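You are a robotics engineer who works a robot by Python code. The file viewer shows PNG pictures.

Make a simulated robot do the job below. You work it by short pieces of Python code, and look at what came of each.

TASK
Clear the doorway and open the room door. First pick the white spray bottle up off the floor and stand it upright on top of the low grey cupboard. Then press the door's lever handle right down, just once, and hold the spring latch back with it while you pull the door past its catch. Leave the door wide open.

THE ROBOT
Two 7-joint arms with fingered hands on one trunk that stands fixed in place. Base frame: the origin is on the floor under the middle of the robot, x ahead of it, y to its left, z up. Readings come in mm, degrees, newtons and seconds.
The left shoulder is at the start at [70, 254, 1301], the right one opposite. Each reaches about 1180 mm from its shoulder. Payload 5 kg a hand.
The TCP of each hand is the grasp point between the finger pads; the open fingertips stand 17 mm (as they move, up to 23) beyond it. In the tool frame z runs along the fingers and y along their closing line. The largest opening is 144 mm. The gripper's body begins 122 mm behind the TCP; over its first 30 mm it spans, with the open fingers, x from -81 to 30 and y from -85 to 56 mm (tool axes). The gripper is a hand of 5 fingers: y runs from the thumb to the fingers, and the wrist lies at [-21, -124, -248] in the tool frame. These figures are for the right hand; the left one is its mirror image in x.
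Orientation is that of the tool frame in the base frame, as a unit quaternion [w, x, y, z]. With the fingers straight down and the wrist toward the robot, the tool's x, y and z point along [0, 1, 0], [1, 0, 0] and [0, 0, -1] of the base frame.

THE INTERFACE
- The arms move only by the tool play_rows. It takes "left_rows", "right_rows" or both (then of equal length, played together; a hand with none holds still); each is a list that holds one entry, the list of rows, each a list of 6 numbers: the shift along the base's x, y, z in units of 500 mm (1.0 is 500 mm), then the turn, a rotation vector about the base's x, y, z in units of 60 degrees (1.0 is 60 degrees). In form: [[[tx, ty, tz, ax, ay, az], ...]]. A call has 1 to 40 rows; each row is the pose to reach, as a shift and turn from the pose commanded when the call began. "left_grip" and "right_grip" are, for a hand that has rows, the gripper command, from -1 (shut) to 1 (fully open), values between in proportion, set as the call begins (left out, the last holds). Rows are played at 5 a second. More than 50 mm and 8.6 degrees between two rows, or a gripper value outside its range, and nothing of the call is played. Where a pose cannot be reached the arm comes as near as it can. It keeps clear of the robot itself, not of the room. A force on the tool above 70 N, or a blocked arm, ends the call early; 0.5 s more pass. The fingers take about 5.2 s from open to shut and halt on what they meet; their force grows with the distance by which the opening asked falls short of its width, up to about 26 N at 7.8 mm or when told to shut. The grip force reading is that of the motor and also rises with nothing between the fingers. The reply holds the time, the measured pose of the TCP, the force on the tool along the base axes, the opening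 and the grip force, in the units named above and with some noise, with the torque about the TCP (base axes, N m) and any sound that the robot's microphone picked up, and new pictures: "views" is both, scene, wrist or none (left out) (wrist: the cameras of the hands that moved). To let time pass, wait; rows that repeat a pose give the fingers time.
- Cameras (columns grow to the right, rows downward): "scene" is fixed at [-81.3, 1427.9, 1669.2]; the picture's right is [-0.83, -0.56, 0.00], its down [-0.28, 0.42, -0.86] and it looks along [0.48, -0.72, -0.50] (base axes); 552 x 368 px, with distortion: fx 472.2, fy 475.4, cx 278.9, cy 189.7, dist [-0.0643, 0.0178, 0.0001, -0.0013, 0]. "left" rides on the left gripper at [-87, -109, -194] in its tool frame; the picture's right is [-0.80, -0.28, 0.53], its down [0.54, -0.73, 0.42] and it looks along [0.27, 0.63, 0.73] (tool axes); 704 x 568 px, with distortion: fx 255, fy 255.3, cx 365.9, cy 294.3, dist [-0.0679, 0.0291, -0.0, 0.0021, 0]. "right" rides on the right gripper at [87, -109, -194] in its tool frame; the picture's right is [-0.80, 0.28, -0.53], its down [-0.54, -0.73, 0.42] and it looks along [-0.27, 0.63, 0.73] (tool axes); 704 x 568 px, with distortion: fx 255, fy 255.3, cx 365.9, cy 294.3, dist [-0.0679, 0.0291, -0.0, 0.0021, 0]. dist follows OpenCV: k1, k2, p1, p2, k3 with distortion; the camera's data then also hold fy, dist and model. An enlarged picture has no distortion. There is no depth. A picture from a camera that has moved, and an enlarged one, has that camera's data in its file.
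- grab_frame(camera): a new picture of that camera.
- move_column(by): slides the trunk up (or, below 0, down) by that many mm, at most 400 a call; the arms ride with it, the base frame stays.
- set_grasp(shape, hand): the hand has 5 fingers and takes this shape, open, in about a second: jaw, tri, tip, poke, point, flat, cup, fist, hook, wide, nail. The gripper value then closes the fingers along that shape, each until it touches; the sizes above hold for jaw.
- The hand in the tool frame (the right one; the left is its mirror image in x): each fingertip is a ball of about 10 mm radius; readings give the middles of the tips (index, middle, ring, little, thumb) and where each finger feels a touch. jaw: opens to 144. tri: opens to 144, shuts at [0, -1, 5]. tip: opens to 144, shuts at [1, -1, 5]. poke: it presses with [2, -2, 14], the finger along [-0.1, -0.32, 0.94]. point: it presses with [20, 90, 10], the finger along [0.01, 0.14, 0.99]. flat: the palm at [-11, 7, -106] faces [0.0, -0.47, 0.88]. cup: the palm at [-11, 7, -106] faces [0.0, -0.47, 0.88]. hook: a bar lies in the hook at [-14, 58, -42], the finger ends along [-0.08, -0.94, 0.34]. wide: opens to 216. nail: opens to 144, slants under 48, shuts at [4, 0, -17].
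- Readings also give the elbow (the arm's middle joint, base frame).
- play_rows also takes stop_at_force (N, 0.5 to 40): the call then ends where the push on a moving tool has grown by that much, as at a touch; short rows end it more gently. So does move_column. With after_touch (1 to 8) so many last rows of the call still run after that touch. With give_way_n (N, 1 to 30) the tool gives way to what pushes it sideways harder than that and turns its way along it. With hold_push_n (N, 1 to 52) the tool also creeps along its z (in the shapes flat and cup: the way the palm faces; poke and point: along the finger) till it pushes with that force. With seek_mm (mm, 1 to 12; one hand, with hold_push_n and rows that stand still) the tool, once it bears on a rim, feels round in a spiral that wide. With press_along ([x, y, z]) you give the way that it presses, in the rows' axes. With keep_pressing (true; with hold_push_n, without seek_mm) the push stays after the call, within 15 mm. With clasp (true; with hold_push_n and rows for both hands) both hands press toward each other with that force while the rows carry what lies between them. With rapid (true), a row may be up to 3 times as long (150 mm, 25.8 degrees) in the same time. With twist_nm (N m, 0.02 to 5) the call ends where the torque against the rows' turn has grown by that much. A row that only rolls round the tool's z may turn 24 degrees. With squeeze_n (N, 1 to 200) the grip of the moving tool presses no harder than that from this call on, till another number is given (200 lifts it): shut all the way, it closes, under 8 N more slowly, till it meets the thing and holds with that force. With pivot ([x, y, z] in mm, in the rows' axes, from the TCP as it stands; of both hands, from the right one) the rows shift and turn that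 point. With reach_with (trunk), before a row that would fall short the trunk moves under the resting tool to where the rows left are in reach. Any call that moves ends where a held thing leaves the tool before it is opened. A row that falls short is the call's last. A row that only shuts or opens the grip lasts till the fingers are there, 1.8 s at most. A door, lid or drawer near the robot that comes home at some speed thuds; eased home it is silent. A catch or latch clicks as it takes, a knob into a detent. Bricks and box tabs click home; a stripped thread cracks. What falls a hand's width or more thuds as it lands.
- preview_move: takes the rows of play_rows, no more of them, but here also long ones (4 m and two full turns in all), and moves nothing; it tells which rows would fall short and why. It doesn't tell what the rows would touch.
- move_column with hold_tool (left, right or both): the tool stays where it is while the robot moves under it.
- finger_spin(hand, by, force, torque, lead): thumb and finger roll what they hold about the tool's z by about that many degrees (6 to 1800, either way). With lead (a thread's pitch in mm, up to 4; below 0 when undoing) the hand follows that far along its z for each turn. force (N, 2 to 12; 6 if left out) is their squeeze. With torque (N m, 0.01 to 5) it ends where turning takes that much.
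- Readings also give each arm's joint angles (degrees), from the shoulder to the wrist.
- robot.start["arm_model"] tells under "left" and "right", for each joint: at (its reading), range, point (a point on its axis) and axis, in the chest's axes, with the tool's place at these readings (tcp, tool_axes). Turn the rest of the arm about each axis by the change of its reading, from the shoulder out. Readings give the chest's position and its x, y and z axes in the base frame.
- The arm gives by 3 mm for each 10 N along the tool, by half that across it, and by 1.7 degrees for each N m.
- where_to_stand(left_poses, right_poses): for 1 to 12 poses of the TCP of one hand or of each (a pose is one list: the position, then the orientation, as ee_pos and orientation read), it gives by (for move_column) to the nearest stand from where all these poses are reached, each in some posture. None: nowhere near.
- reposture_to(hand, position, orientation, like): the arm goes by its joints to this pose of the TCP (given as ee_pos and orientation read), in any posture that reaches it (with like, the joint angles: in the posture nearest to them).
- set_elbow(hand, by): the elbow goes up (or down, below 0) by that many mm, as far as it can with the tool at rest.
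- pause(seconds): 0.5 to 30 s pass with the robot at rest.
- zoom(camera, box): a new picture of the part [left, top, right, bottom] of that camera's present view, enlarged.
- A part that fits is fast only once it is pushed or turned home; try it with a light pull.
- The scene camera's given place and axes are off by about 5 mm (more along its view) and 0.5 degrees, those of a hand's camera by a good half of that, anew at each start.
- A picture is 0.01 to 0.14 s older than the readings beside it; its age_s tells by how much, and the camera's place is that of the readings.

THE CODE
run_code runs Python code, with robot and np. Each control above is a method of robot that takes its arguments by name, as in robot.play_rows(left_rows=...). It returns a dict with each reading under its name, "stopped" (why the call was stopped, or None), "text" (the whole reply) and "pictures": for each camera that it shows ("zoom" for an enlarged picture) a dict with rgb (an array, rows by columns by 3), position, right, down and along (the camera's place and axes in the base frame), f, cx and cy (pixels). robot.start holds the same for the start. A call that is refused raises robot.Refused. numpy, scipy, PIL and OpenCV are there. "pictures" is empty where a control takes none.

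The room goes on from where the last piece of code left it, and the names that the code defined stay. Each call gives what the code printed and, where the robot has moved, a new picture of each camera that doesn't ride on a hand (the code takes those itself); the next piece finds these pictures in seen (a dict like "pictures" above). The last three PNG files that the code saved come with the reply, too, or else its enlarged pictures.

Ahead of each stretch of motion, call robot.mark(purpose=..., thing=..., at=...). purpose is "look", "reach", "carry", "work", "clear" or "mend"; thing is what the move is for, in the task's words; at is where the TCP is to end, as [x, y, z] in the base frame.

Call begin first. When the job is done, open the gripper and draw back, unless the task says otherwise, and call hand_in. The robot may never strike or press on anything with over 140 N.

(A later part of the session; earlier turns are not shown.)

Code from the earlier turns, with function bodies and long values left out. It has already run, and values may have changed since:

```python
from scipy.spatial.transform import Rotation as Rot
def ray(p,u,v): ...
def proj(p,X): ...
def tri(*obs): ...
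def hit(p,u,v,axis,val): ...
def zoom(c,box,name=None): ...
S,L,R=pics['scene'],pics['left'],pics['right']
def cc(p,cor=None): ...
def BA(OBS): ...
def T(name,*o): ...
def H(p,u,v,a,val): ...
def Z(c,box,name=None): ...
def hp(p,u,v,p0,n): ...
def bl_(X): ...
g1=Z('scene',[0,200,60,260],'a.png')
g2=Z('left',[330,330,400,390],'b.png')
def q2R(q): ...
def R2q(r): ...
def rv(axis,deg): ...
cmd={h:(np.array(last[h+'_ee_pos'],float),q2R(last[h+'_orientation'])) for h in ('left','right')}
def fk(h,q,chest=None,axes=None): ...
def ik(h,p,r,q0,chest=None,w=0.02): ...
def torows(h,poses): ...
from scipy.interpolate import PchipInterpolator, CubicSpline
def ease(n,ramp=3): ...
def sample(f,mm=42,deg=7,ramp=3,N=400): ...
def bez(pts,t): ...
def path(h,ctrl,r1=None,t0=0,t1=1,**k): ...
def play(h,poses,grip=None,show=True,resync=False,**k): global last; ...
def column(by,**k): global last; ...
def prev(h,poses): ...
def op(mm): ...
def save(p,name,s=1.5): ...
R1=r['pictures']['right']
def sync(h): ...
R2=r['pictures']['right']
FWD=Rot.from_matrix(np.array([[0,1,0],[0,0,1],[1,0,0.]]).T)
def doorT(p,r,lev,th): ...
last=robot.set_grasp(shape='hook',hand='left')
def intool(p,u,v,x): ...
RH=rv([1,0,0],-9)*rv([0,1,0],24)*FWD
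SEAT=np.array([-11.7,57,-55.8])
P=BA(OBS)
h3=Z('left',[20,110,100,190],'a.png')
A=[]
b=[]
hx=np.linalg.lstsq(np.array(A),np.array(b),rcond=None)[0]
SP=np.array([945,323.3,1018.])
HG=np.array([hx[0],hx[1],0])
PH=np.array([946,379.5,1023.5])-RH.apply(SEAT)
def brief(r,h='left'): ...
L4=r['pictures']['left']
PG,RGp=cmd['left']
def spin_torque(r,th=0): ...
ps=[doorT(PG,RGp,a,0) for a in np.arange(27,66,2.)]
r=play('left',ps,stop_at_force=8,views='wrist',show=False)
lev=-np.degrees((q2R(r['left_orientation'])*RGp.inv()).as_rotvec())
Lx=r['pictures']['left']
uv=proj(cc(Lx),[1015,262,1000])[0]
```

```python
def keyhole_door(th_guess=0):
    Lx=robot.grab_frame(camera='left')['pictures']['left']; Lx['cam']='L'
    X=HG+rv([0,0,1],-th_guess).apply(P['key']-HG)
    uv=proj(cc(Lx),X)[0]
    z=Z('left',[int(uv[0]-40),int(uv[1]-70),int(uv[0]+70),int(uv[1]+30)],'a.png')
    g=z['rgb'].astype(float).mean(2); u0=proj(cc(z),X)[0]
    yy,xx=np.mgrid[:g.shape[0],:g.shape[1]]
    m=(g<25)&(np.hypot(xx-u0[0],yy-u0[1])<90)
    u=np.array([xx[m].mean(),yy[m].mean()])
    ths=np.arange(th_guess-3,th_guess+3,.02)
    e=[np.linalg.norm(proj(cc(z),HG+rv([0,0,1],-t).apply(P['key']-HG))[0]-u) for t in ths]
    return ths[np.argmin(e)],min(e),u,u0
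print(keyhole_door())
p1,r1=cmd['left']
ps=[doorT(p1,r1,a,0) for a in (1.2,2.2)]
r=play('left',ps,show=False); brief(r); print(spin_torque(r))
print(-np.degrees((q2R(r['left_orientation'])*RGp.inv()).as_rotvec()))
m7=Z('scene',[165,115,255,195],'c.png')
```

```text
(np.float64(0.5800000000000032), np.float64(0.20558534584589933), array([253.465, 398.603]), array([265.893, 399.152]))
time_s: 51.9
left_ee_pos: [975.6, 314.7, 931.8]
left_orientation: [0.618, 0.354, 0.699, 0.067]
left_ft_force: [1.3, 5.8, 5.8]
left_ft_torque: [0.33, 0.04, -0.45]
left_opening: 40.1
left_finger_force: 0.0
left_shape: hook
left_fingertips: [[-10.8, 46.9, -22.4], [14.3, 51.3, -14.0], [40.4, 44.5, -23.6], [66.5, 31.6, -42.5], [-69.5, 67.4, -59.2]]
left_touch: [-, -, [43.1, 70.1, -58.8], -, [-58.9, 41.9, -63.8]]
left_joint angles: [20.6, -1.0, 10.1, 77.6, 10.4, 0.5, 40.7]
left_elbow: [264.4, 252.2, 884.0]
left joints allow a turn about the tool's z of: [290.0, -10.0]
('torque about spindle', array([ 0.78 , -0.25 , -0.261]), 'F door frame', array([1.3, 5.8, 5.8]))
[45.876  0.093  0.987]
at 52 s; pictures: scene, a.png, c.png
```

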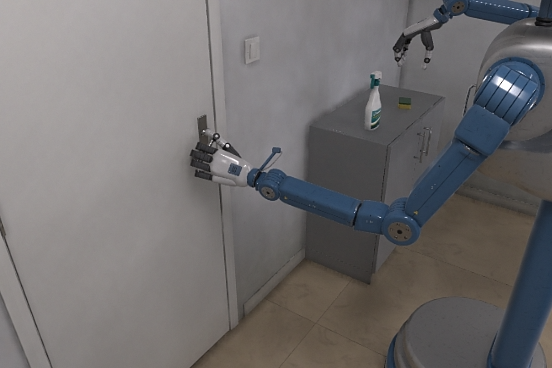

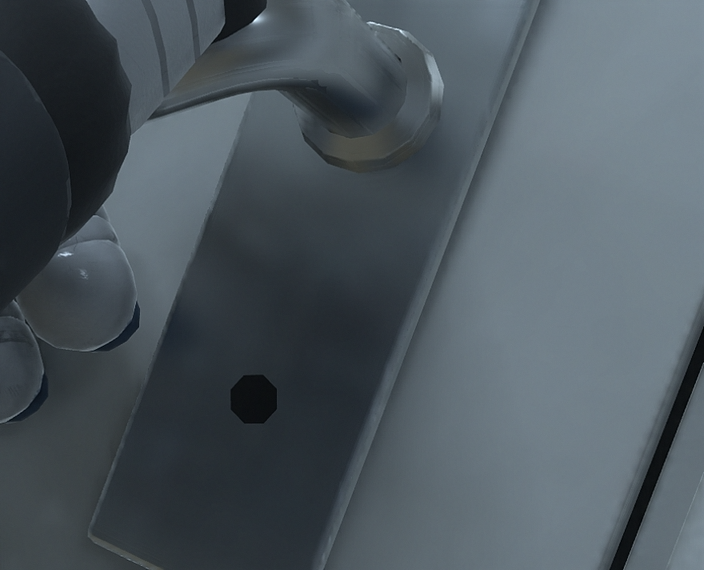

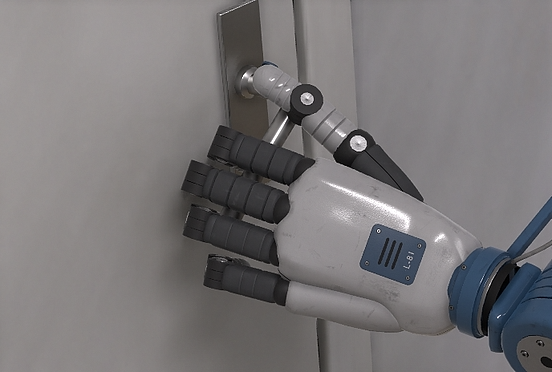

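```python
p1,r1=cmd['left']
ps=[doorT(p1,r1,0,t) for t in (0.3,0.7,1.2,1.8,2.5,3.2,4,4.8,5.5,6)]
robot.mark(purpose='work',thing="room door",at=list(map(float,ps[-1][0])))
r=play('left',ps,stop_at_force=28,views='wrist',show=False); brief(r); print(spin_torque(r,6))
print(keyhole_door(6.3))
save(r['pictures']['left'],'b.png')
m8=Z('scene',[175,115,275,205],'c.png')
```

```text
time_s: 55.5
left_ee_pos: [898.3, 321.5, 932.6]
left_orientation: [0.62, 0.393, 0.679, 0.033]
left_ft_force: [1.1, 5.5, 5.9]
left_ft_torque: [0.42, -0.06, -0.47]
left_opening: 40.1
left_finger_force: 0.1
left_shape: hook
left_fingertips: [[-10.8, 46.9, -22.4], [14.3, 51.3, -14.0], [40.5, 43.4, -21.5], [66.5, 31.6, -42.5], [-71.1, 69.4, -58.8]]
left_touch: [-, -, [44.6, 70.1, -58.4], -, [-58.2, 42.1, -64.6]]
left_joint angles: [10.7, 8.2, 4.0, 89.6, 17.1, -2.8, 45.9]
left_elbow: [190.9, 324.4, 861.4]
left joints allow a turn about the tool's z of: [280.0, -20.0]
('torque about spindle', array([ 0.85 , -0.234, -0.301]), 'F door frame', array([0.519, 5.585, 5.9  ]))
(np.float64(6.3400000000000025), np.float64(3.7631184134017817), array([266.592, 403.644]), array([267.608, 399.912]))
at 55 s; pictures: scene, a.png, b.png, c.png
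```

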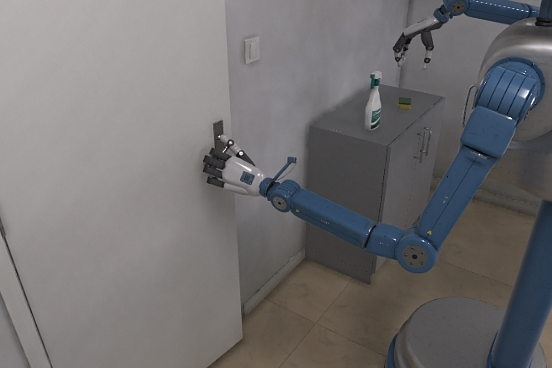

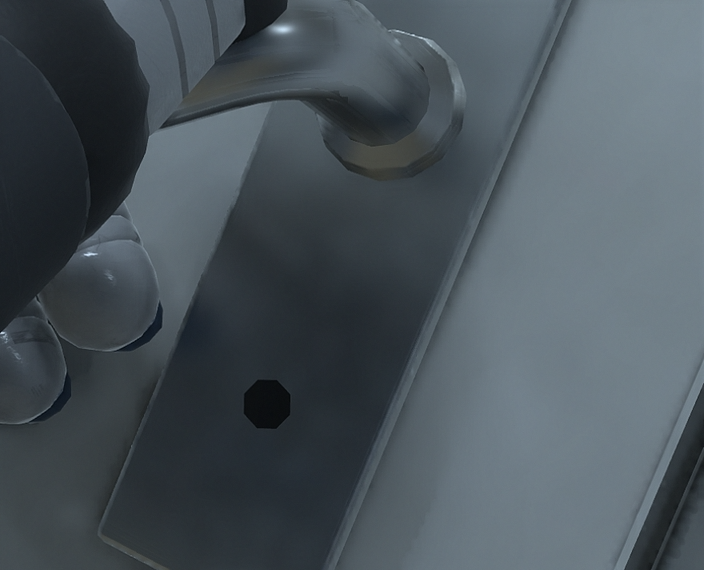

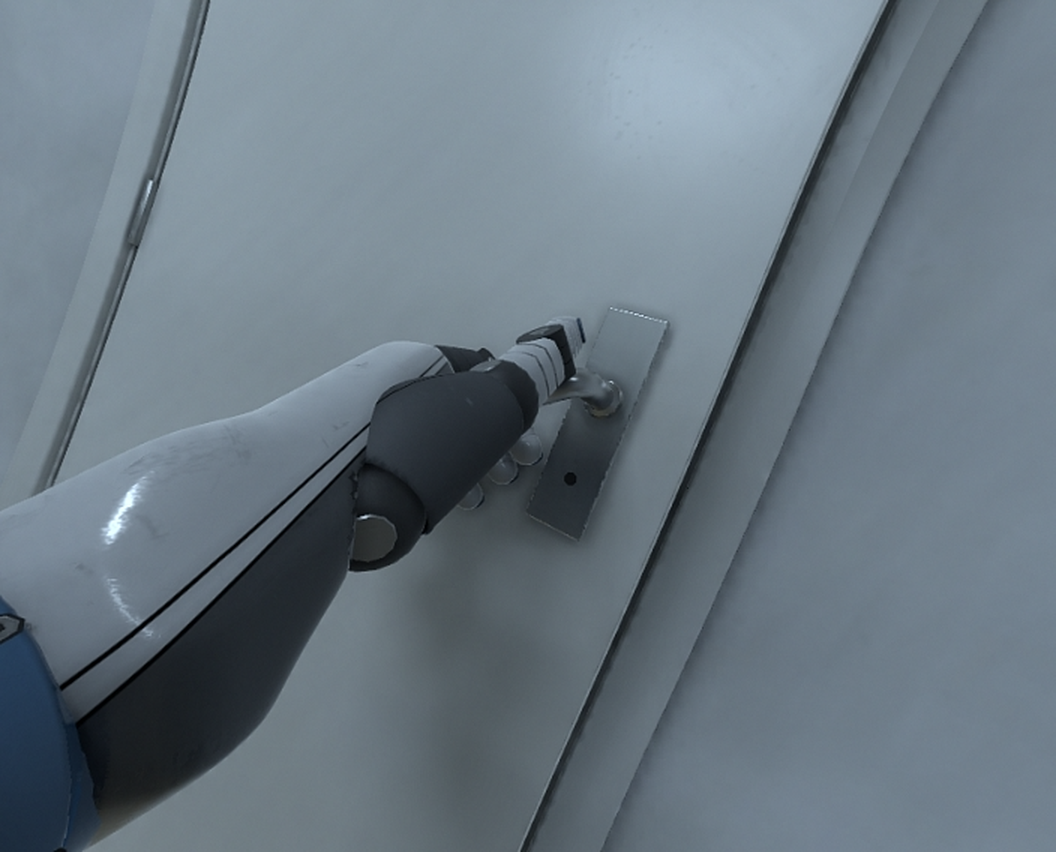

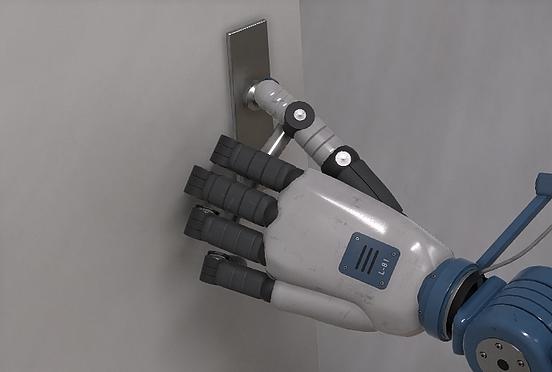

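```python
sync('left')
pn,rn=cmd['left']; pe,re=doorT(PG,RGp,46,6); print('offset from nominal',pn-pe,np.degrees((rn*re.inv()).as_rotvec()))
n=38
v=np.minimum(np.minimum(np.arange(1,n+1)/6,np.arange(n,0,-1)/10),1); th=6+49*np.cumsum(v)/v.sum()
lv=np.concatenate([46-45*ease(15,3),np.ones(n-15)])
ps=[doorT(PG,RGp,a,t) for a,t in zip(lv,th)]
print(th.round(1),lv.round(1))
pv=robot.preview_move(left_rows=torows('left',ps))['text']; print(pv)
if 'every row is in reach' in pv:
    robot.mark(purpose='work',thing="room door",at=list(map(float,ps[-1][0])))
    r=play('left',ps,views='wrist',show=False); brief(r); print(spin_torque(r,55))
    save(r['pictures']['left'],'b.png')
    print(keyhole_door(55.3))
```

```text
offset from nominal [1.853 2.078 5.146] [ 0.188 -0.372 -1.207]
[ 6.3  6.8  7.6  8.6 10.  11.5 13.1 14.7 16.3 17.9 19.4 21.  22.6 24.2
 25.8 27.3 28.9 30.5 32.1 33.7 35.2 36.8 38.4 40.  41.6 43.1 44.7 46.3
 47.9 49.3 50.6 51.7 52.6 53.4 54.1 54.5 54.8 55. ] [44.8 42.5 39.1 35.6 32.2 28.7 25.2 21.8 18.3 14.8 11.4  7.9  4.5  2.2
  1.   1.   1.   1.   1.   1.   1.   1.   1.   1.   1.   1.   1.   1.
  1.   1.   1.   1.   1.   1.   1.   1.   1.   1. ]
every row is in reach
left fingertips at the last pose, as now bent (base frame): [[436.0, 686.0, 998.0], [462.0, 692.0, 994.0], [476.0, 715.0, 985.0], [483.0, 750.0, 977.0], [379.0, 675.0, 1043.0]]
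time_s: 63.6
left_ee_pos: [439.0, 687.1, 943.8]
left_orientation: [0.542, 0.778, 0.303, 0.095]
left_ft_force: [-0.7, -0.3, 3.1]
left_ft_torque: [0.08, 0.05, -0.11]
left_opening: 40.1
left_finger_force: 0.1
left_shape: hook
left_fingertips: [[-10.8, 46.9, -22.4], [14.3, 51.3, -14.0], [39.2, 45.5, -22.2], [66.5, 31.6, -42.5], [-70.3, 68.1, -58.9]]
left_touch: [-, -, [44.2, 63.9, -45.1], -, [-63.0, 52.9, -58.2]]
left_joint angles: [-35.6, 68.8, 10.1, 63.9, 9.1, 92.9, 68.6]
left_elbow: [3.0, 693.0, 1157.1]
left joints allow a turn about the tool's z of: [40.0, -80.0]
('torque about spindle', array([ 0.123,  0.022, -0.122]), 'F door frame', array([-0.156, -0.745,  3.1  ]))
(np.float64(55.72000000000053), np.float64(9.915707127619589), array([259.59 , 406.933]), array([267.554, 398.429]))
at 64 s; pictures: scene, b.png, a.png
```

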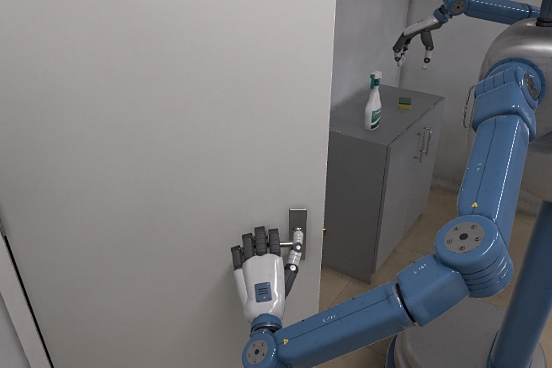

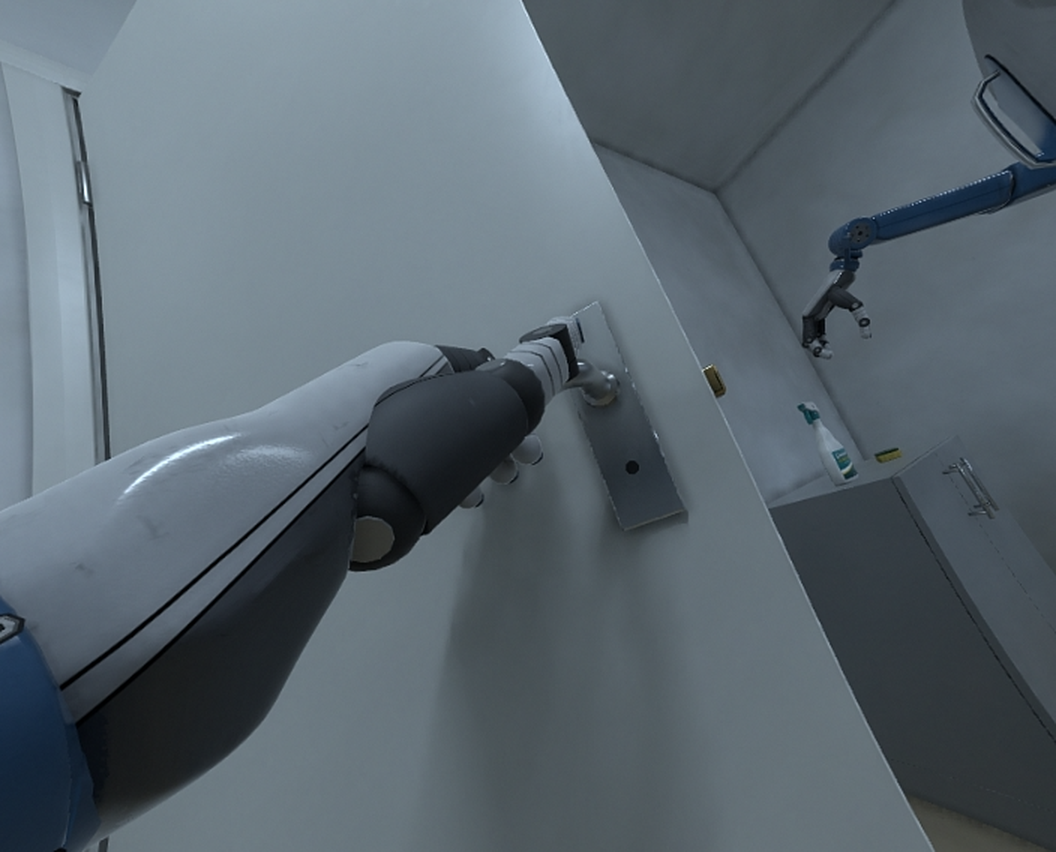

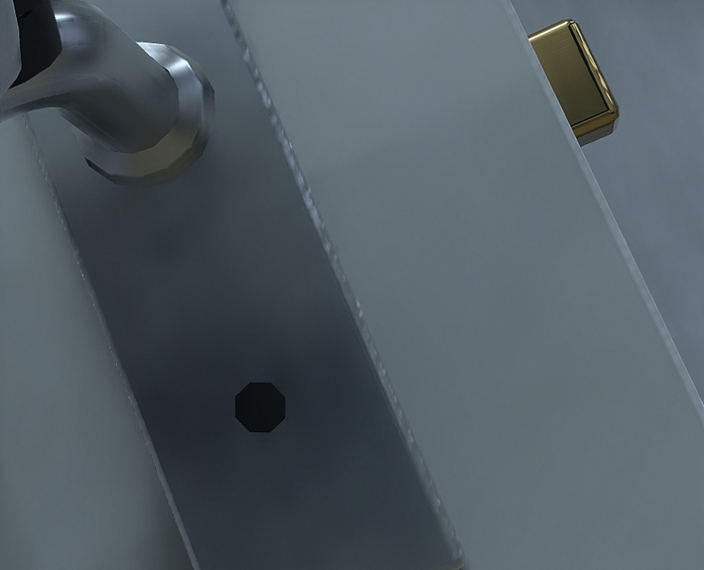

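```python
sync('left')
SPH=[((-11,47,-22),11),((14,51,-14),11),((40,45,-22),11),((66,32,-42),11),((-11,69,-31),12),((14,75,-22),12),((40,68,-27),12),((66,54,-48),12),
((-11,80,-61),13),((14,90,-55),14),((40,84,-57),13),((65,66,-72),13),((-10,42,-100),16),((15,45,-98),16),((40,42,-100),16),((63,34,-111),16),
((-70,68,-59),11),((-62,35,-80),14),((-48,-10,-115),22),((-35,-45,-145),25),((20,-5,-130),35),((58,-5,-135),25),((58,-45,-155),25),((20,-45,-155),40),((21,-80,-190),45),((21,-124,-248),70),((-87,-109,-194),30)]
SC=np.array([s[0] for s in SPH],float); SR=np.array([s[1] for s in SPH],float)
BOX={'leaf':([1005,261,5],[1049,1045,2000]),'lev_f':([933,308,1000],[1005,443,1035]),'lev_b':([1049,308,1000],[1122,443,1035]),'plate_b':([1049,303,929],[1054,344,1078]),'latch':([1010,245,1000],[1040,261,1035])}
def boxd(X,b):
    lo,hi=map(np.array,b); q=np.maximum(lo-X,X-hi); return np.linalg.norm(np.maximum(q,0),axis=1)+np.minimum(q.max(1),0)
def todoor(X,th): return HG+rv([0,0,1],th).apply(X-HG)
def fromdoor(X,th): return HG+rv([0,0,1],-th).apply(np.array(X,float)-HG)
def clear(p,r_,th):
    X=todoor(p+r_.apply(SC),th); o={}
    for k,b in BOX.items(): d=boxd(X,b)-SR; o[k]=(int(round(d.min())),int(d.argmin()))
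    return o
def armclear(J,th):
    X=np.concatenate([np.linspace(J[1],J[3],8),np.linspace(J[3],J[5],8)])
    return int(min((boxd(todoor(X,th),b)-70).min() for b in BOX.values()))
TH=55.7
REF=np.array([14,63,-18.])
p0,r0=cmd['left']; x0=todoor(p0+r0.apply(REF),TH); print(x0)
def Ryaw(psi): return rv([0,0,1],psi)*rv([0,1,0],30)*FWD
up=[(p0+[0,0,d],r0) for d in (5,15,30,47)]
keys=np.array([x0+[0,0,47],x0+[-22,-6,68],x0+[-65,-45,68],[915,250,1040],[965,185,965],[1050,180,895],[1098,240,862],[1088,305,855]])
psis=np.array([-55,-54,-47,-32,-8,22,45,55.])
s=np.concatenate([[0],np.cumsum(np.linalg.norm(np.diff(keys,axis=0),axis=1))]); s/=s[-1]
cs_=CubicSpline(s,keys,bc_type='natural'); ci=PchipInterpolator(s,psis)
dR=(r0*Ryaw(-55).inv()).as_rotvec()
def f(t):
    u=np.clip((t-0.05)/0.4,0,1); u=u*u*(3-2*u)
    r_=rv([0,0,1],float(ci(t))+55)*Rot.from_rotvec(dR*(1-u))*Ryaw(-55)
    return fromdoor(cs_(t),TH)-r_.apply(REF),r_
ps=up+sample(f,mm=32,deg=6.5,ramp=2)
q=np.array(last['left_joint angles'])
for p,r_ in ps:
    q,e=ik('left',p,r_,q); J=fk('left',q)[2]
    print(p.round(),clear(p,r_,TH),q.round(),round(e),armclear(J,TH))
prev('left',ps)
```

```text
[ 988.433  404.791 1005.134]
[439. 687. 949.] {'leaf': (3, 5), 'lev_f': (-24, 5), 'lev_b': (47, 5), 'plate_b': (67, 0), 'latch': (74, 16)} [-34.  69.   9.  63.   9.  93.  69.] 0 153
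[439. 687. 959.] {'leaf': (3, 5), 'lev_f': (-23, 6), 'lev_b': (47, 5), 'plate_b': (67, 0), 'latch': (76, 16)} [-37.  70.  11.  65.  10.  92.  70.] 0 154
[439. 687. 974.] {'leaf': (3, 5), 'lev_f': (-27, 2), 'lev_b': (49, 5), 'plate_b': (67, 0), 'latch': (81, 16)} [-40.  70.  15.  66.  10.  91.  70.] 0 155
[439. 687. 991.] {'leaf': (3, 5), 'lev_f': (-13, 2), 'lev_b': (51, 1), 'plate_b': (67, 0), 'latch': (89, 16)} [-44.  70.  20.  68.  10.  90.  71.] 0 157
[ 431.  694. 1002.] {'leaf': (14, 5), 'lev_f': (-5, 3), 'lev_b': (63, 1), 'plate_b': (75, 0), 'latch': (100, 16)} [-47.  70.  24.  69.  10.  91.  72.] 0 166
[ 408.  708. 1016.] {'leaf': (39, 5), 'lev_f': (12, 3), 'lev_b': (91, 1), 'plate_b': (95, 0), 'latch': (115, 0)} [-54.  67.  33.  71.   8.  90.  74.] 0 190
[ 378.  714. 1013.] {'leaf': (62, 5), 'lev_f': (17, 2), 'lev_b': (112, 1), 'plate_b': (110, 5), 'latch': (111, 0)} [-59.  62.  40.  74.   7.  88.  73.] 0 213
[ 347.  712. 1007.] {'leaf': (78, 5), 'lev_f': (18, 1), 'lev_b': (127, 1), 'plate_b': (122, 5), 'latch': (105, 0)} [-63.  57.  44.  78.   5.  85.  71.] 0 231
[319. 701. 999.] {'leaf': (84, 5), 'lev_f': (20, 1), 'lev_b': (133, 1), 'plate_b': (128, 5), 'latch': (98, 0)} [-66.  51.  48.  83.   2.  82.  70.] 0 243
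[295. 684. 990.] {'leaf': (83, 5), 'lev_f': (29, 1), 'lev_b': (133, 5), 'plate_b': (129, 5), 'latch': (93, 0)} [-66.  44.  51.  89.  -3.  78.  69.] 0 254
[275. 663. 977.] {'leaf': (77, 5), 'lev_f': (39, 6), 'lev_b': (133, 5), 'plate_b': (130, 5), 'latch': (83, 5)} [-66.  37.  52.  95.  -7.  73.  68.] 0 264
[261. 642. 959.] {'leaf': (73, 5), 'lev_f': (54, 6), 'lev_b': (134, 5), 'plate_b': (131, 5), 'latch': (73, 5)} [-66.  31.  52. 100. -10.  68.  66.] 0 276
[254. 620. 939.] {'leaf': (72, 5), 'lev_f': (71, 6), 'lev_b': (136, 5), 'plate_b': (132, 5), 'latch': (68, 5)} [-66.  25.  50. 105. -11.  62.  63.] 0 288
[251. 598. 919.] {'leaf': (71, 5), 'lev_f': (86, 6), 'lev_b': (136, 5), 'plate_b': (132, 5), 'latch': (64, 5)} [-65.  19.  48. 109. -12.  56.  60.] 0 302
[253. 577. 900.] {'leaf': (71, 5), 'lev_f': (102, 6), 'lev_b': (136, 5), 'plate_b': (130, 5), 'latch': (64, 5)} [-64.  13.  45. 113. -13.  51.  57.] 0 306
[258. 556. 882.] {'leaf': (73, 5), 'lev_f': (117, 6), 'lev_b': (138, 5), 'plate_b': (128, 5), 'latch': (70, 5)} [-62.   7.  43. 116. -15.  45.  53.] 0 304
[266. 538. 867.] {'leaf': (73, 6), 'lev_f': (129, 6), 'lev_b': (140, 5), 'plate_b': (124, 5), 'latch': (79, 5)} [-59.   1.  40. 119. -17.  40.  50.] 0 303
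[277. 521. 853.] {'leaf': (73, 6), 'lev_f': (139, 6), 'lev_b': (142, 5), 'plate_b': (120, 5), 'latch': (86, 9)} [-57.  -6.  38. 121. -18.  35.  46.] 0 301
[292. 506. 839.] {'leaf': (71, 5), 'lev_f': (146, 6), 'lev_b': (144, 5), 'plate_b': (114, 5), 'latch': (89, 9)} [-53. -12.  36. 123. -20.  31.  41.] 0 299
[312. 495. 827.] {'leaf': (63, 5), 'lev_f': (148, 10), 'lev_b': (144, 5), 'plate_b': (108, 5), 'latch': (91, 9)} [-49. -18.  35. 123. -22.  28.  37.] 0 294
[333. 487. 817.] {'leaf': (55, 5), 'lev_f': (149, 10), 'lev_b': (138, 9), 'plate_b': (100, 5), 'latch': (94, 9)} [-44. -23.  34. 123. -18.  24.  27.] 0 287
[356. 485. 808.] {'leaf': (45, 6), 'lev_f': (148, 10), 'lev_b': (130, 9), 'plate_b': (93, 5), 'latch': (97, 10)} [-42. -23.  29. 122.   4.  21.   0.] 0 275
[381. 488. 800.] {'leaf': (32, 6), 'lev_f': (145, 10), 'lev_b': (119, 9), 'plate_b': (84, 5), 'latch': (98, 10)} [-38. -23.  26. 121.  26.  22. -26.] 0 260
[408. 502. 795.] {'leaf': (16, 6), 'lev_f': (136, 10), 'lev_b': (105, 9), 'plate_b': (69, 9), 'latch': (99, 10)} [-33. -23.  25. 118.  40.  24. -43.] 0 238
[431. 523. 792.] {'leaf': (5, 7), 'lev_f': (123, 10), 'lev_b': (94, 9), 'plate_b': (47, 10), 'latch': (99, 10)} [-27. -23.  27. 116.  47.  25. -52.] 0 212
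[441. 535. 791.] {'leaf': (-9, 7), 'lev_f': (118, 10), 'lev_b': (91, 9), 'plate_b': (37, 10), 'latch': (100, 10)} [-25. -23.  28. 115.  49.  25. -55.] 0 199
every row is in reach
left fingertips at the last pose, as now bent (base frame): [[451.0, 529.0, 844.0], [437.0, 552.0, 844.0], [409.0, 558.0, 842.0], [373.0, 553.0, 840.0], [487.0, 478.0, 880.0]]
at 64 s; pictures: scene
```

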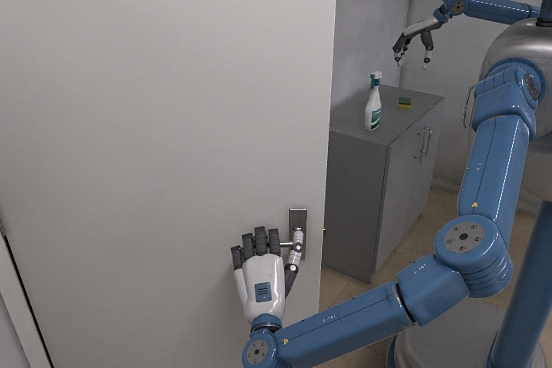

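```python
print([H(R1,u,v,2,0).round() for u,v in [(2,2),(2,100),(2,200),(2,300),(100,2),(230,2)]])
print([H(R2,u,v,2,0).round() for u,v in [(2,300),(2,400)]])
up=[(p0+[0,0,d]+rv([0,0,1],-TH).apply([0,2.5*min(d/20,1),0]),r0) for d in (5,16,32,50)]
keys=np.array([x0+[0,2.5,50],x0+[-20,0,72],x0+[-62,-40,72],[920,250,1045],[970,190,975],[1065,185,900],[1125,255,860],[1112,345,850]])
psis=np.array([-55,-55,-51,-40,-18,16,46,66.])
s=np.concatenate([[0],np.cumsum(np.linalg.norm(np.diff(keys,axis=0),axis=1))]); s/=s[-1]
cs_=CubicSpline(s,keys,bc_type='natural'); ci=PchipInterpolator(s,psis)
ps=up+sample(f,mm=34,deg=7,ramp=2)
q=np.array(last['left_joint angles'])
for p,r_ in ps:
    q,e=ik('left',p,r_,q); J=fk('left',q)[2]; c=clear(p,r_,TH)
    print(p.round(),c['leaf'],c['lev_f'],c['plate_b'],c['latch'],q.round(),round(e),J[3].round(),armclear(J,TH))
prev('left',ps)
```

```text
[array([263., 927.,   0.]), array([332., 683.,   0.]), array([395., 483.,   0.]), array([450., 325.,   0.]), array([ 322., 1132.,    0.]), array([ 523., 1660.,    0.])]
[array([537., 417.,   0.]), array([316., 145.,   0.])]
[440. 687. 949.] (3, 5) (-24, 5) (67, 0) (75, 16) [-34.  69.   9.  63.   9.  93.  69.] 0 [   5.  691. 1157.] 153
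[441. 688. 960.] (3, 5) (-24, 0) (68, 0) (78, 16) [-36.  70.  11.  64.  10.  92.  70.] 0 [   2.  693. 1165.] 153
[441. 689. 976.] (3, 5) (-24, 2) (68, 0) (83, 16) [-40.  70.  15.  66.  10.  91.  70.] 0 [  -3.  696. 1175.] 155
[441. 689. 994.] (3, 5) (-10, 2) (68, 0) (92, 16) [-44.  70.  20.  68.  10.  90.  72.] 0 [ -11.  697. 1184.] 157
[ 435.  697. 1007.] (14, 5) (1, 3) (77, 0) (105, 16) [-47.  70.  24.  68.  10.  91.  73.] 0 [ -16.  698. 1189.] 165
[ 410.  711. 1021.] (40, 5) (15, 3) (98, 0) (121, 0) [-52.  68.  32.  69.   9.  92.  75.] 0 [ -39.  693. 1192.] 189
[ 378.  716. 1017.] (62, 5) (19, 2) (110, 5) (114, 0) [-57.  64.  38.  72.   6.  91.  74.] 0 [ -76.  682. 1187.] 212
[ 345.  711. 1010.] (76, 5) (20, 1) (121, 5) (106, 0) [-62.  59.  43.  75.   4.  90.  73.] 0 [-113.  667. 1185.] 232
[ 316.  698. 1002.] (81, 5) (19, 1) (125, 5) (98, 0) [-66.  54.  47.  81.   2.  87.  70.] 0 [-153.  647. 1185.] 242
[291. 678. 992.] (77, 5) (29, 2) (125, 5) (88, 1) [-66.  48.  49.  86.  -3.  84.  70.] 0 [-194.  616. 1169.] 249
[273. 654. 977.] (70, 5) (38, 6) (125, 5) (75, 5) [-66.  41.  51.  92.  -7.  79.  69.] 0 [-231.  579. 1153.] 255
[261. 630. 957.] (66, 5) (55, 6) (126, 5) (64, 5) [-66.  34.  50.  98. -10.  73.  66.] 0 [-264.  537. 1138.] 264
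[257. 607. 935.] (65, 5) (70, 7) (126, 5) (58, 5) [-66.  28.  48. 103. -11.  66.  63.] 0 [-290.  494. 1124.] 276
[257. 584. 914.] (65, 5) (85, 7) (124, 5) (55, 5) [-65.  22.  46. 108. -12.  59.  60.] 0 [-309.  448. 1108.] 288
[262. 561. 895.] (63, 6) (102, 7) (121, 5) (59, 5) [-64.  15.  43. 112. -14.  53.  57.] 0 [-320.  400. 1089.] 292
[270. 540. 878.] (63, 6) (116, 6) (118, 5) (67, 6) [-62.   9.  41. 116. -15.  46.  53.] 0 [-324.  350. 1069.] 290
[281. 521. 863.] (64, 6) (126, 6) (115, 5) (72, 10) [-59.   3.  38. 119. -17.  40.  49.] 0 [-320.  298. 1048.] 288
[296. 505. 850.] (64, 6) (134, 6) (110, 6) (78, 10) [-56.  -3.  36. 121. -19.  35.  45.] 0 [-306.  245. 1025.] 286
[314. 491. 837.] (61, 6) (140, 10) (105, 6) (83, 10) [-52. -10.  34. 123. -21.  30.  41.] 0 [-282.  190. 1003.] 284
[335. 480. 826.] (54, 6) (144, 10) (100, 6) (87, 10) [-48. -17.  33. 123. -23.  26.  36.] 0 [-247.  134.  982.] 281
[358. 473. 816.] (48, 6) (147, 10) (95, 6) (93, 10) [-42. -23.  32. 123. -21.  23.  28.] 0 [-207.   87.  966.] 274
[381. 471. 807.] (44, 6) (150, 10) (91, 6) (99, 10) [-40. -23.  27. 122.   4.  20.  -3.] 0 [-191.   84.  955.] 265
[406. 473. 799.] (42, 6) (151, 10) (86, 6) (106, 10) [-36. -23.  24. 120.  29.  22. -31.] 0 [-165.   83.  939.] 256
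[432. 483. 793.] (38, 7) (149, 10) (76, 10) (113, 10) [-31. -23.  22. 117.  44.  27. -50.] 0 [-129.   82.  919.] 243
[457. 502. 789.] (28, 7) (143, 10) (63, 10) (117, 10) [-25. -23.  22. 114.  53.  32. -62.] 0 [-85.  82. 900.] 226
[480. 526. 787.] (25, 7) (137, 10) (53, 10) (118, 11) [-18. -23.  25. 110.  57.  36. -69.] 0 [-37.  83. 885.] 208
[491. 539. 786.] (23, 7) (135, 10) (50, 10) (120, 11) [-15. -23.  26. 108.  58.  38. -71.] 0 [-12.  84. 879.] 200
every row is in reach
left fingertips at the last pose, as now bent (base frame): [[502.0, 535.0, 839.0], [484.0, 555.0, 839.0], [456.0, 556.0, 837.0], [421.0, 544.0, 835.0], [548.0, 492.0, 875.0]]
at 64 s; pictures: scene
```

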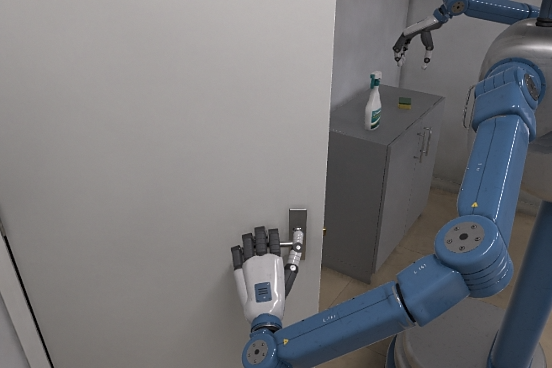

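```python
w=H(S,540,215,2,0); print('right wall',w)
Lc=r['pictures']['left']
print([H(Lc,700,v,1,w[1]).round() for v in (150,250,350,420)])
keys=np.array([x0+[0,2.5,50],x0+[-20,0,72],x0+[-62,-40,72],[920,250,1045],[970,190,975],[1065,185,900],[1128,255,862],[1114,352,852]])
psis=np.array([-55,-55,-52,-42,-22,8,38,58.])
s=np.concatenate([[0],np.cumsum(np.linalg.norm(np.diff(keys,axis=0),axis=1))]); s/=s[-1]
cs_=CubicSpline(s,keys,bc_type='natural'); ci=PchipInterpolator(s,psis)
ps=up+sample(f,mm=34,deg=7,ramp=2)
print([clear(p,r_,TH)['leaf'] for p,r_ in ps]); print(todoor(ps[-1][0]+ps[-1][1].apply(SC[:16]),TH).round())
prev('left',ps)
```

```text
right wall [  -67.357 -1646.502     0.   ]
[array([  135., -1647.,  1410.]), array([  337., -1647.,   885.]), array([  568., -1647.,   325.]), array([  748., -1647.,   -84.])]
[(3, 5), (3, 5), (3, 5), (3, 5), (14, 5), (39, 5), (61, 5), (76, 5), (81, 5), (78, 5), (71, 5), (67, 5), (65, 5), (64, 6), (61, 6), (60, 6), (61, 6), (60, 6), (55, 6), (49, 6), (44, 6), (42, 6), (39, 7), (30, 7), (24, 7), (20, 7), (18, 7)]
[[1141.  352.  840.]
 [1115.  350.  840.]
 [1095.  330.  838.]
 [1081.  298.  837.]
 [1140.  354.  864.]
 [1113.  354.  864.]
 [1092.  337.  861.]
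 [1079.  303.  859.]
 [1148.  336.  888.]
 [1121.  335.  894.]
 [1100.  320.  890.]
 [1085.  290.  882.]
 [1169.  287.  875.]
 [1145.  280.  876.]
 [1123.  267.  875.]
 [1107.  245.  873.]]
every row is in reach
left fingertips at the last pose, as now bent (base frame): [[506.0, 535.0, 841.0], [490.0, 557.0, 841.0], [463.0, 562.0, 839.0], [426.0, 555.0, 837.0], [545.0, 486.0, 877.0]]
at 64 s; pictures: scene
```

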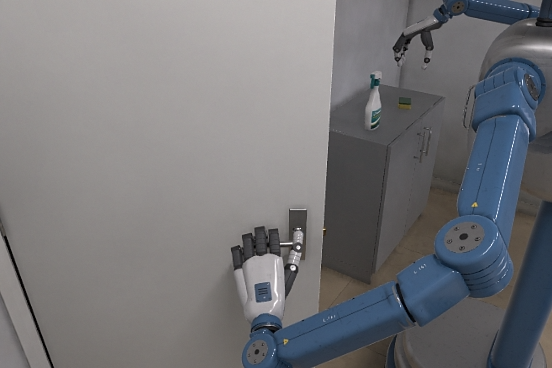

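```python
print([H(L,u,v,2,0).round() for u,v in [(400,567),(500,567),(600,567),(690,567)]])
cz=H(Lc,718/1.5,190/1.5,0,1005); print('ceiling corner',cz)
print('lamp',[H(L,u/2,v/2,2,-cz[2]).round() for u,v in [(980,1085),(1200,1030)]])
print([H(S,551,v,2,0).round() for v in (220,280,367)])
```

```text
[array([ 136., 1274.,    0.]), array([ 68., 871.,   0.]), array([ 27., 574.,   0.]), array([ 11., 372.,   0.])]
ceiling corner [ 1005.    -1726.353  2675.73 ]
lamp [array([ -331.,  1631., -2676.]), array([ -349.,   470., -2676.])]
[array([ -138., -1623.,     0.]), array([-222., -980.,    0.]), array([-308., -352.,    0.])]
at 64 s; pictures: none, as the robot has not moved
```

```python
robot.mark(purpose='reach',thing="room door",at=list(map(float,ps[-1][0])))
r=play('left',ps,views='wrist',show=False); brief(r)
L5=r['pictures']['left']; save(L5,'a.png',2)
print(ps[-1][0])
```

```text
time_s: 73.1
left_ee_pos: [496.1, 538.0, 788.9]
left_orientation: [0.139, 0.241, 0.832, 0.481]
left_ft_force: [-0.8, 0.0, -0.8]
left_ft_torque: [0.02, 0.0, -0.01]
left_opening: 40.1
left_finger_force: 0.1
left_shape: hook
left_fingertips: [[-10.8, 46.9, -22.4], [14.3, 51.3, -14.0], [40.3, 43.7, -21.8], [66.5, 31.6, -42.5], [-69.9, 68.7, -58.4]]
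left_joint angles: [-13.2, 45.3, -35.8, 110.9, 112.9, 101.6, -73.1]
left_elbow: [21.4, 571.6, 970.4]
left joints allow a turn about the tool's z of: [110.0, -170.0]
heard: thud
[495.41  540.485 788.44 ]
at 73 s; pictures: scene, a.png
```

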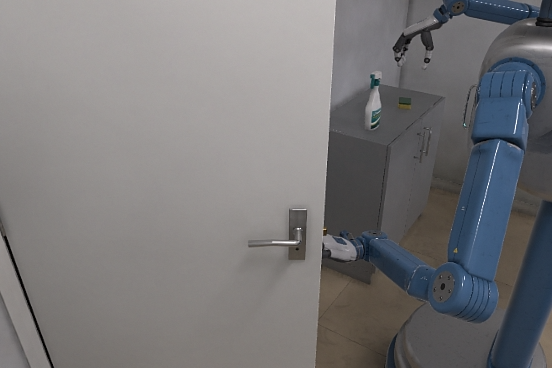

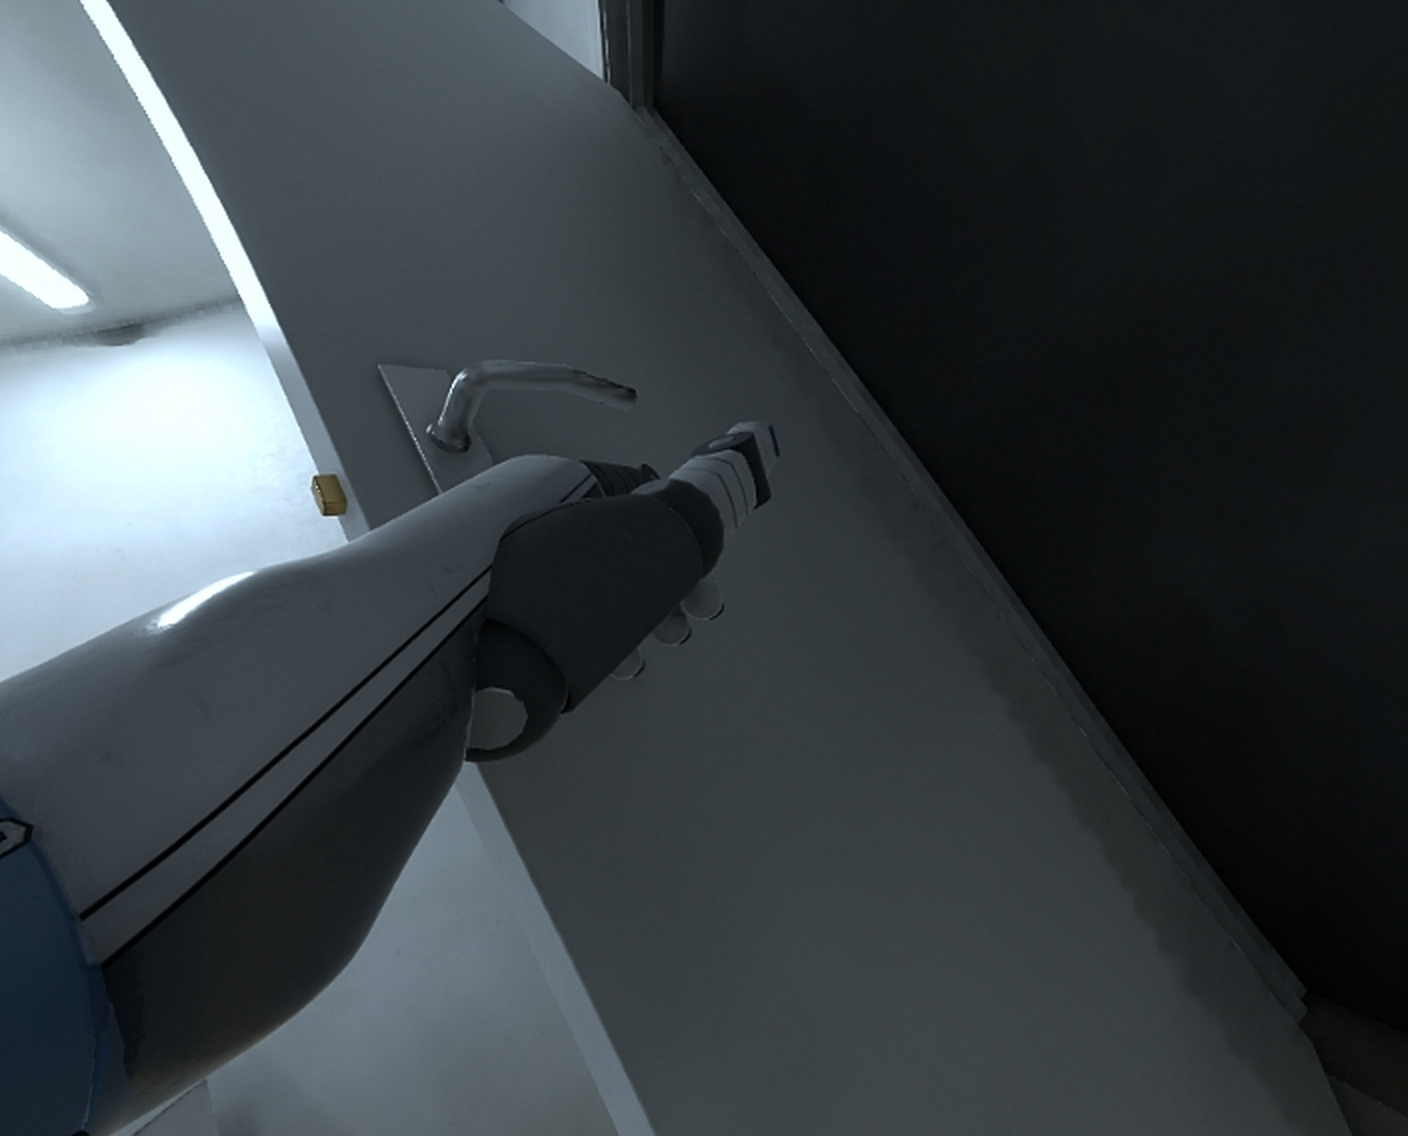

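```python
print(r['text'])
c1=Z('scene',[335,55,455,145],'a.png')
c2=Z('scene',[310,190,552,368],'b.png')
R5=robot.grab_frame(camera='right')['pictures']['right']; R5['cam']='R'; save(R5,'c.png')
nn=rv([0,0,1],-TH).apply([0,1,0]); e0=fromdoor([1005,261,0],TH)
for uv in [(650,1130),(620,1130),(535,885),(508,885),(300,380),(282,390)]:
    print(todoor(hp(L5,uv[0]/2,uv[1]/2,e0,nn),TH))
print('sponge',proj(cc(c1),[[725.8,-871.8,801],[665.9,-893.4,801],[730,-547,801]]))
```

```text
time_s: 73.1
left_ee_pos: [496.1, 538.0, 788.9]
left_orientation: [0.139, 0.241, 0.832, 0.481]
left_ft_force: [-0.8, 0.0, -0.8]
left_ft_torque: [0.02, 0.0, -0.01]
left_opening: 40.1
left_finger_force: 0.1
left_shape: hook
left_fingertips: [[-10.8, 46.9, -22.4], [14.3, 51.3, -14.0], [40.3, 43.7, -21.8], [66.5, 31.6, -42.5], [-69.9, 68.7, -58.4]]
left_joint angles: [-13.2, 45.3, -35.8, 110.9, 112.9, 101.6, -73.1]
left_elbow: [21.4, 571.6, 970.4]
right_ee_pos: [539.5, -440.6, 1158.7]
right_orientation: [0.003, 0.677, 0.736, 0.0]
right_ft_force: [-0.1, -0.8, -0.5]
right_ft_torque: [-0.02, -0.02, -0.01]
right_opening: 72.7
right_finger_force: 0.1
right_shape: jaw
right_fingertips: [[9.7, 47.5, 5.9], [-16.8, 48.3, 6.2], [-40.1, 47.9, -0.7], [-60.1, 51.3, -17.5], [0.0, -47.8, 3.8]]
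right_joint angles: [76.1, 94.1, -61.2, 133.9, 78.7, -70.0, 38.1]
right_elbow: [71.8, -721.6, 1327.4]
left joints allow a turn about the tool's z of: [110.0, -170.0]
trunk travel left (down, up): [-407.0, 533.0]
chest position: [4.1, -1.0, 1308.8]
chest axes: [[1.0, 0.0, -0.0025], [0.0, 1.0, 0.0006], [0.0025, -0.0006, 1.0]]
heard: thud
[1045.73  261.    661.91]
[1013.367  261.     656.461]
[1049.864  261.     769.295]
[1018.205  261.     773.602]
[1044.767  261.    1069.239]
[1010.737  261.    1095.655]
sponge [[286.073 218.453]
 [336.998 222.836]
 [176.547 298.414]]
at 73 s; pictures: a.png, b.png, c.png
```

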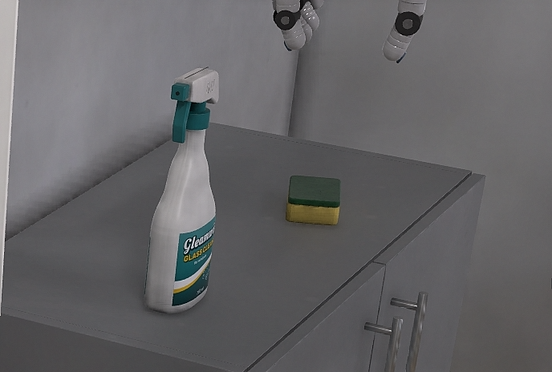

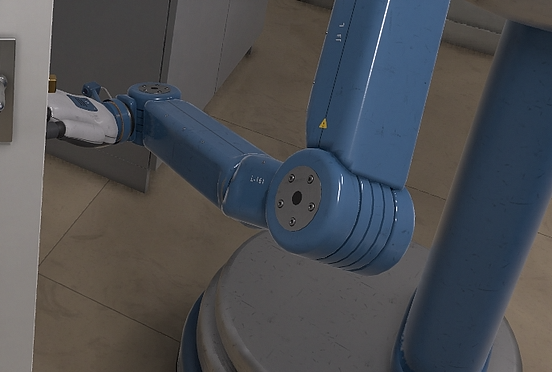

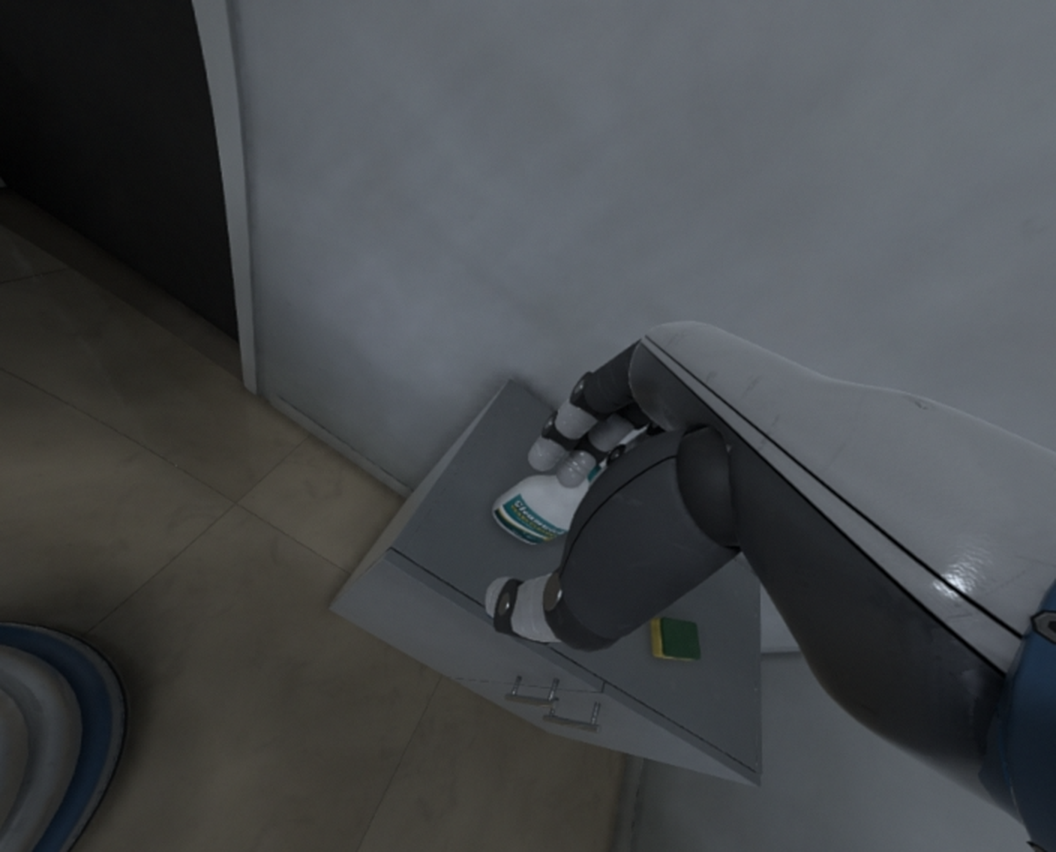

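```python
BOX['leaf']=([1005,261,5],[1046,1045,2000])
sync('left'); p0,r0=cmd['left']
gap=(todoor(p0+r0.apply(SC[:12]),TH)[:,0]-SR[:12]).min()-1046
th0=TH-np.degrees(gap/740); xr=todoor(p0+r0.apply(REF),th0); print(gap,th0,xr)
TE=90
def push(th):
    u=(th-th0)/(TE-th0); r_=rv([0,0,1],8*u)*r0
    p=fromdoor([1100,xr[1]+(328-xr[1])*u,xr[2]],th)-r_.apply(REF)
    g=(todoor(p+r_.apply(SC[:12]),th)[:,0]-SR[:12]).min()-1046
    return p+rv([0,0,1],-th).apply([-g,0,0]),r_
n=34
v=np.minimum(np.minimum((np.arange(1,n+1)+1)/9,np.arange(n,0,-1)/11),1); ths=th0+(TE-th0)*np.cumsum(v)/v.sum()
ps=[push(t) for t in ths]; print(ths.round(1)); print(push(th0)[0]-p0)
print([(c['leaf'],c['lev_b'][0]) for c in [clear(*push(t),t) for t in ths[::4]]])
pv=robot.preview_move(left_rows=torows('left',ps))['text']; print(pv)
if 'every row is in reach' in pv:
    robot.mark(purpose='work',thing="room door",at=list(map(float,ps[-1][0])))
    r=play('left',ps,views='wrist',show=False); brief(r)
    L6=r['pictures']['left']; save(L6,'a.png',2)
```

```text
22.940484613045555 53.923793313091466 [1094.974  347.979  852.483]
[54.2 54.7 55.3 56.1 57.  58.1 59.3 60.7 62.1 63.5 64.9 66.3 67.7 69.1
 70.5 71.9 73.3 74.7 76.1 77.5 78.9 80.2 81.6 83.  84.3 85.4 86.5 87.3
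 88.1 88.7 89.2 89.6 89.9 90. ]
[ 0.071 -0.097 -0.   ]
[((0, 7), 92), ((0, 7), 92), ((0, 7), 92), ((0, 7), 92), ((0, 7), 92), ((0, 6), 92), ((0, 6), 92), ((0, 6), 92), ((0, 6), 92)]
every row is in reach
left fingertips at the last pose, as now bent (base frame): [[300.0, 961.0, 841.0], [282.0, 981.0, 841.0], [253.0, 981.0, 838.0], [219.0, 970.0, 837.0], [346.0, 918.0, 878.0]]
time_s: 80.8
left_ee_pos: [289.2, 962.1, 788.4]
left_orientation: [0.104, 0.181, 0.847, 0.489]
left_ft_force: [0.0, -0.3, 0.4]
left_ft_torque: [-0.01, 0.01, -0.02]
left_opening: 40.1
left_finger_force: 0.1
left_shape: hook
left_fingertips: [[-10.8, 46.9, -22.4], [14.3, 51.3, -14.0], [40.3, 43.7, -21.8], [66.8, 30.3, -43.5], [-69.9, 68.7, -58.4]]
left_joint angles: [-56.5, 64.7, 1.3, 89.4, 130.7, 81.7, -30.9]
left_elbow: [-76.7, 677.7, 1172.8]
left joints allow a turn about the tool's z of: [190.0, -280.0]
at 81 s; pictures: scene, a.png
```

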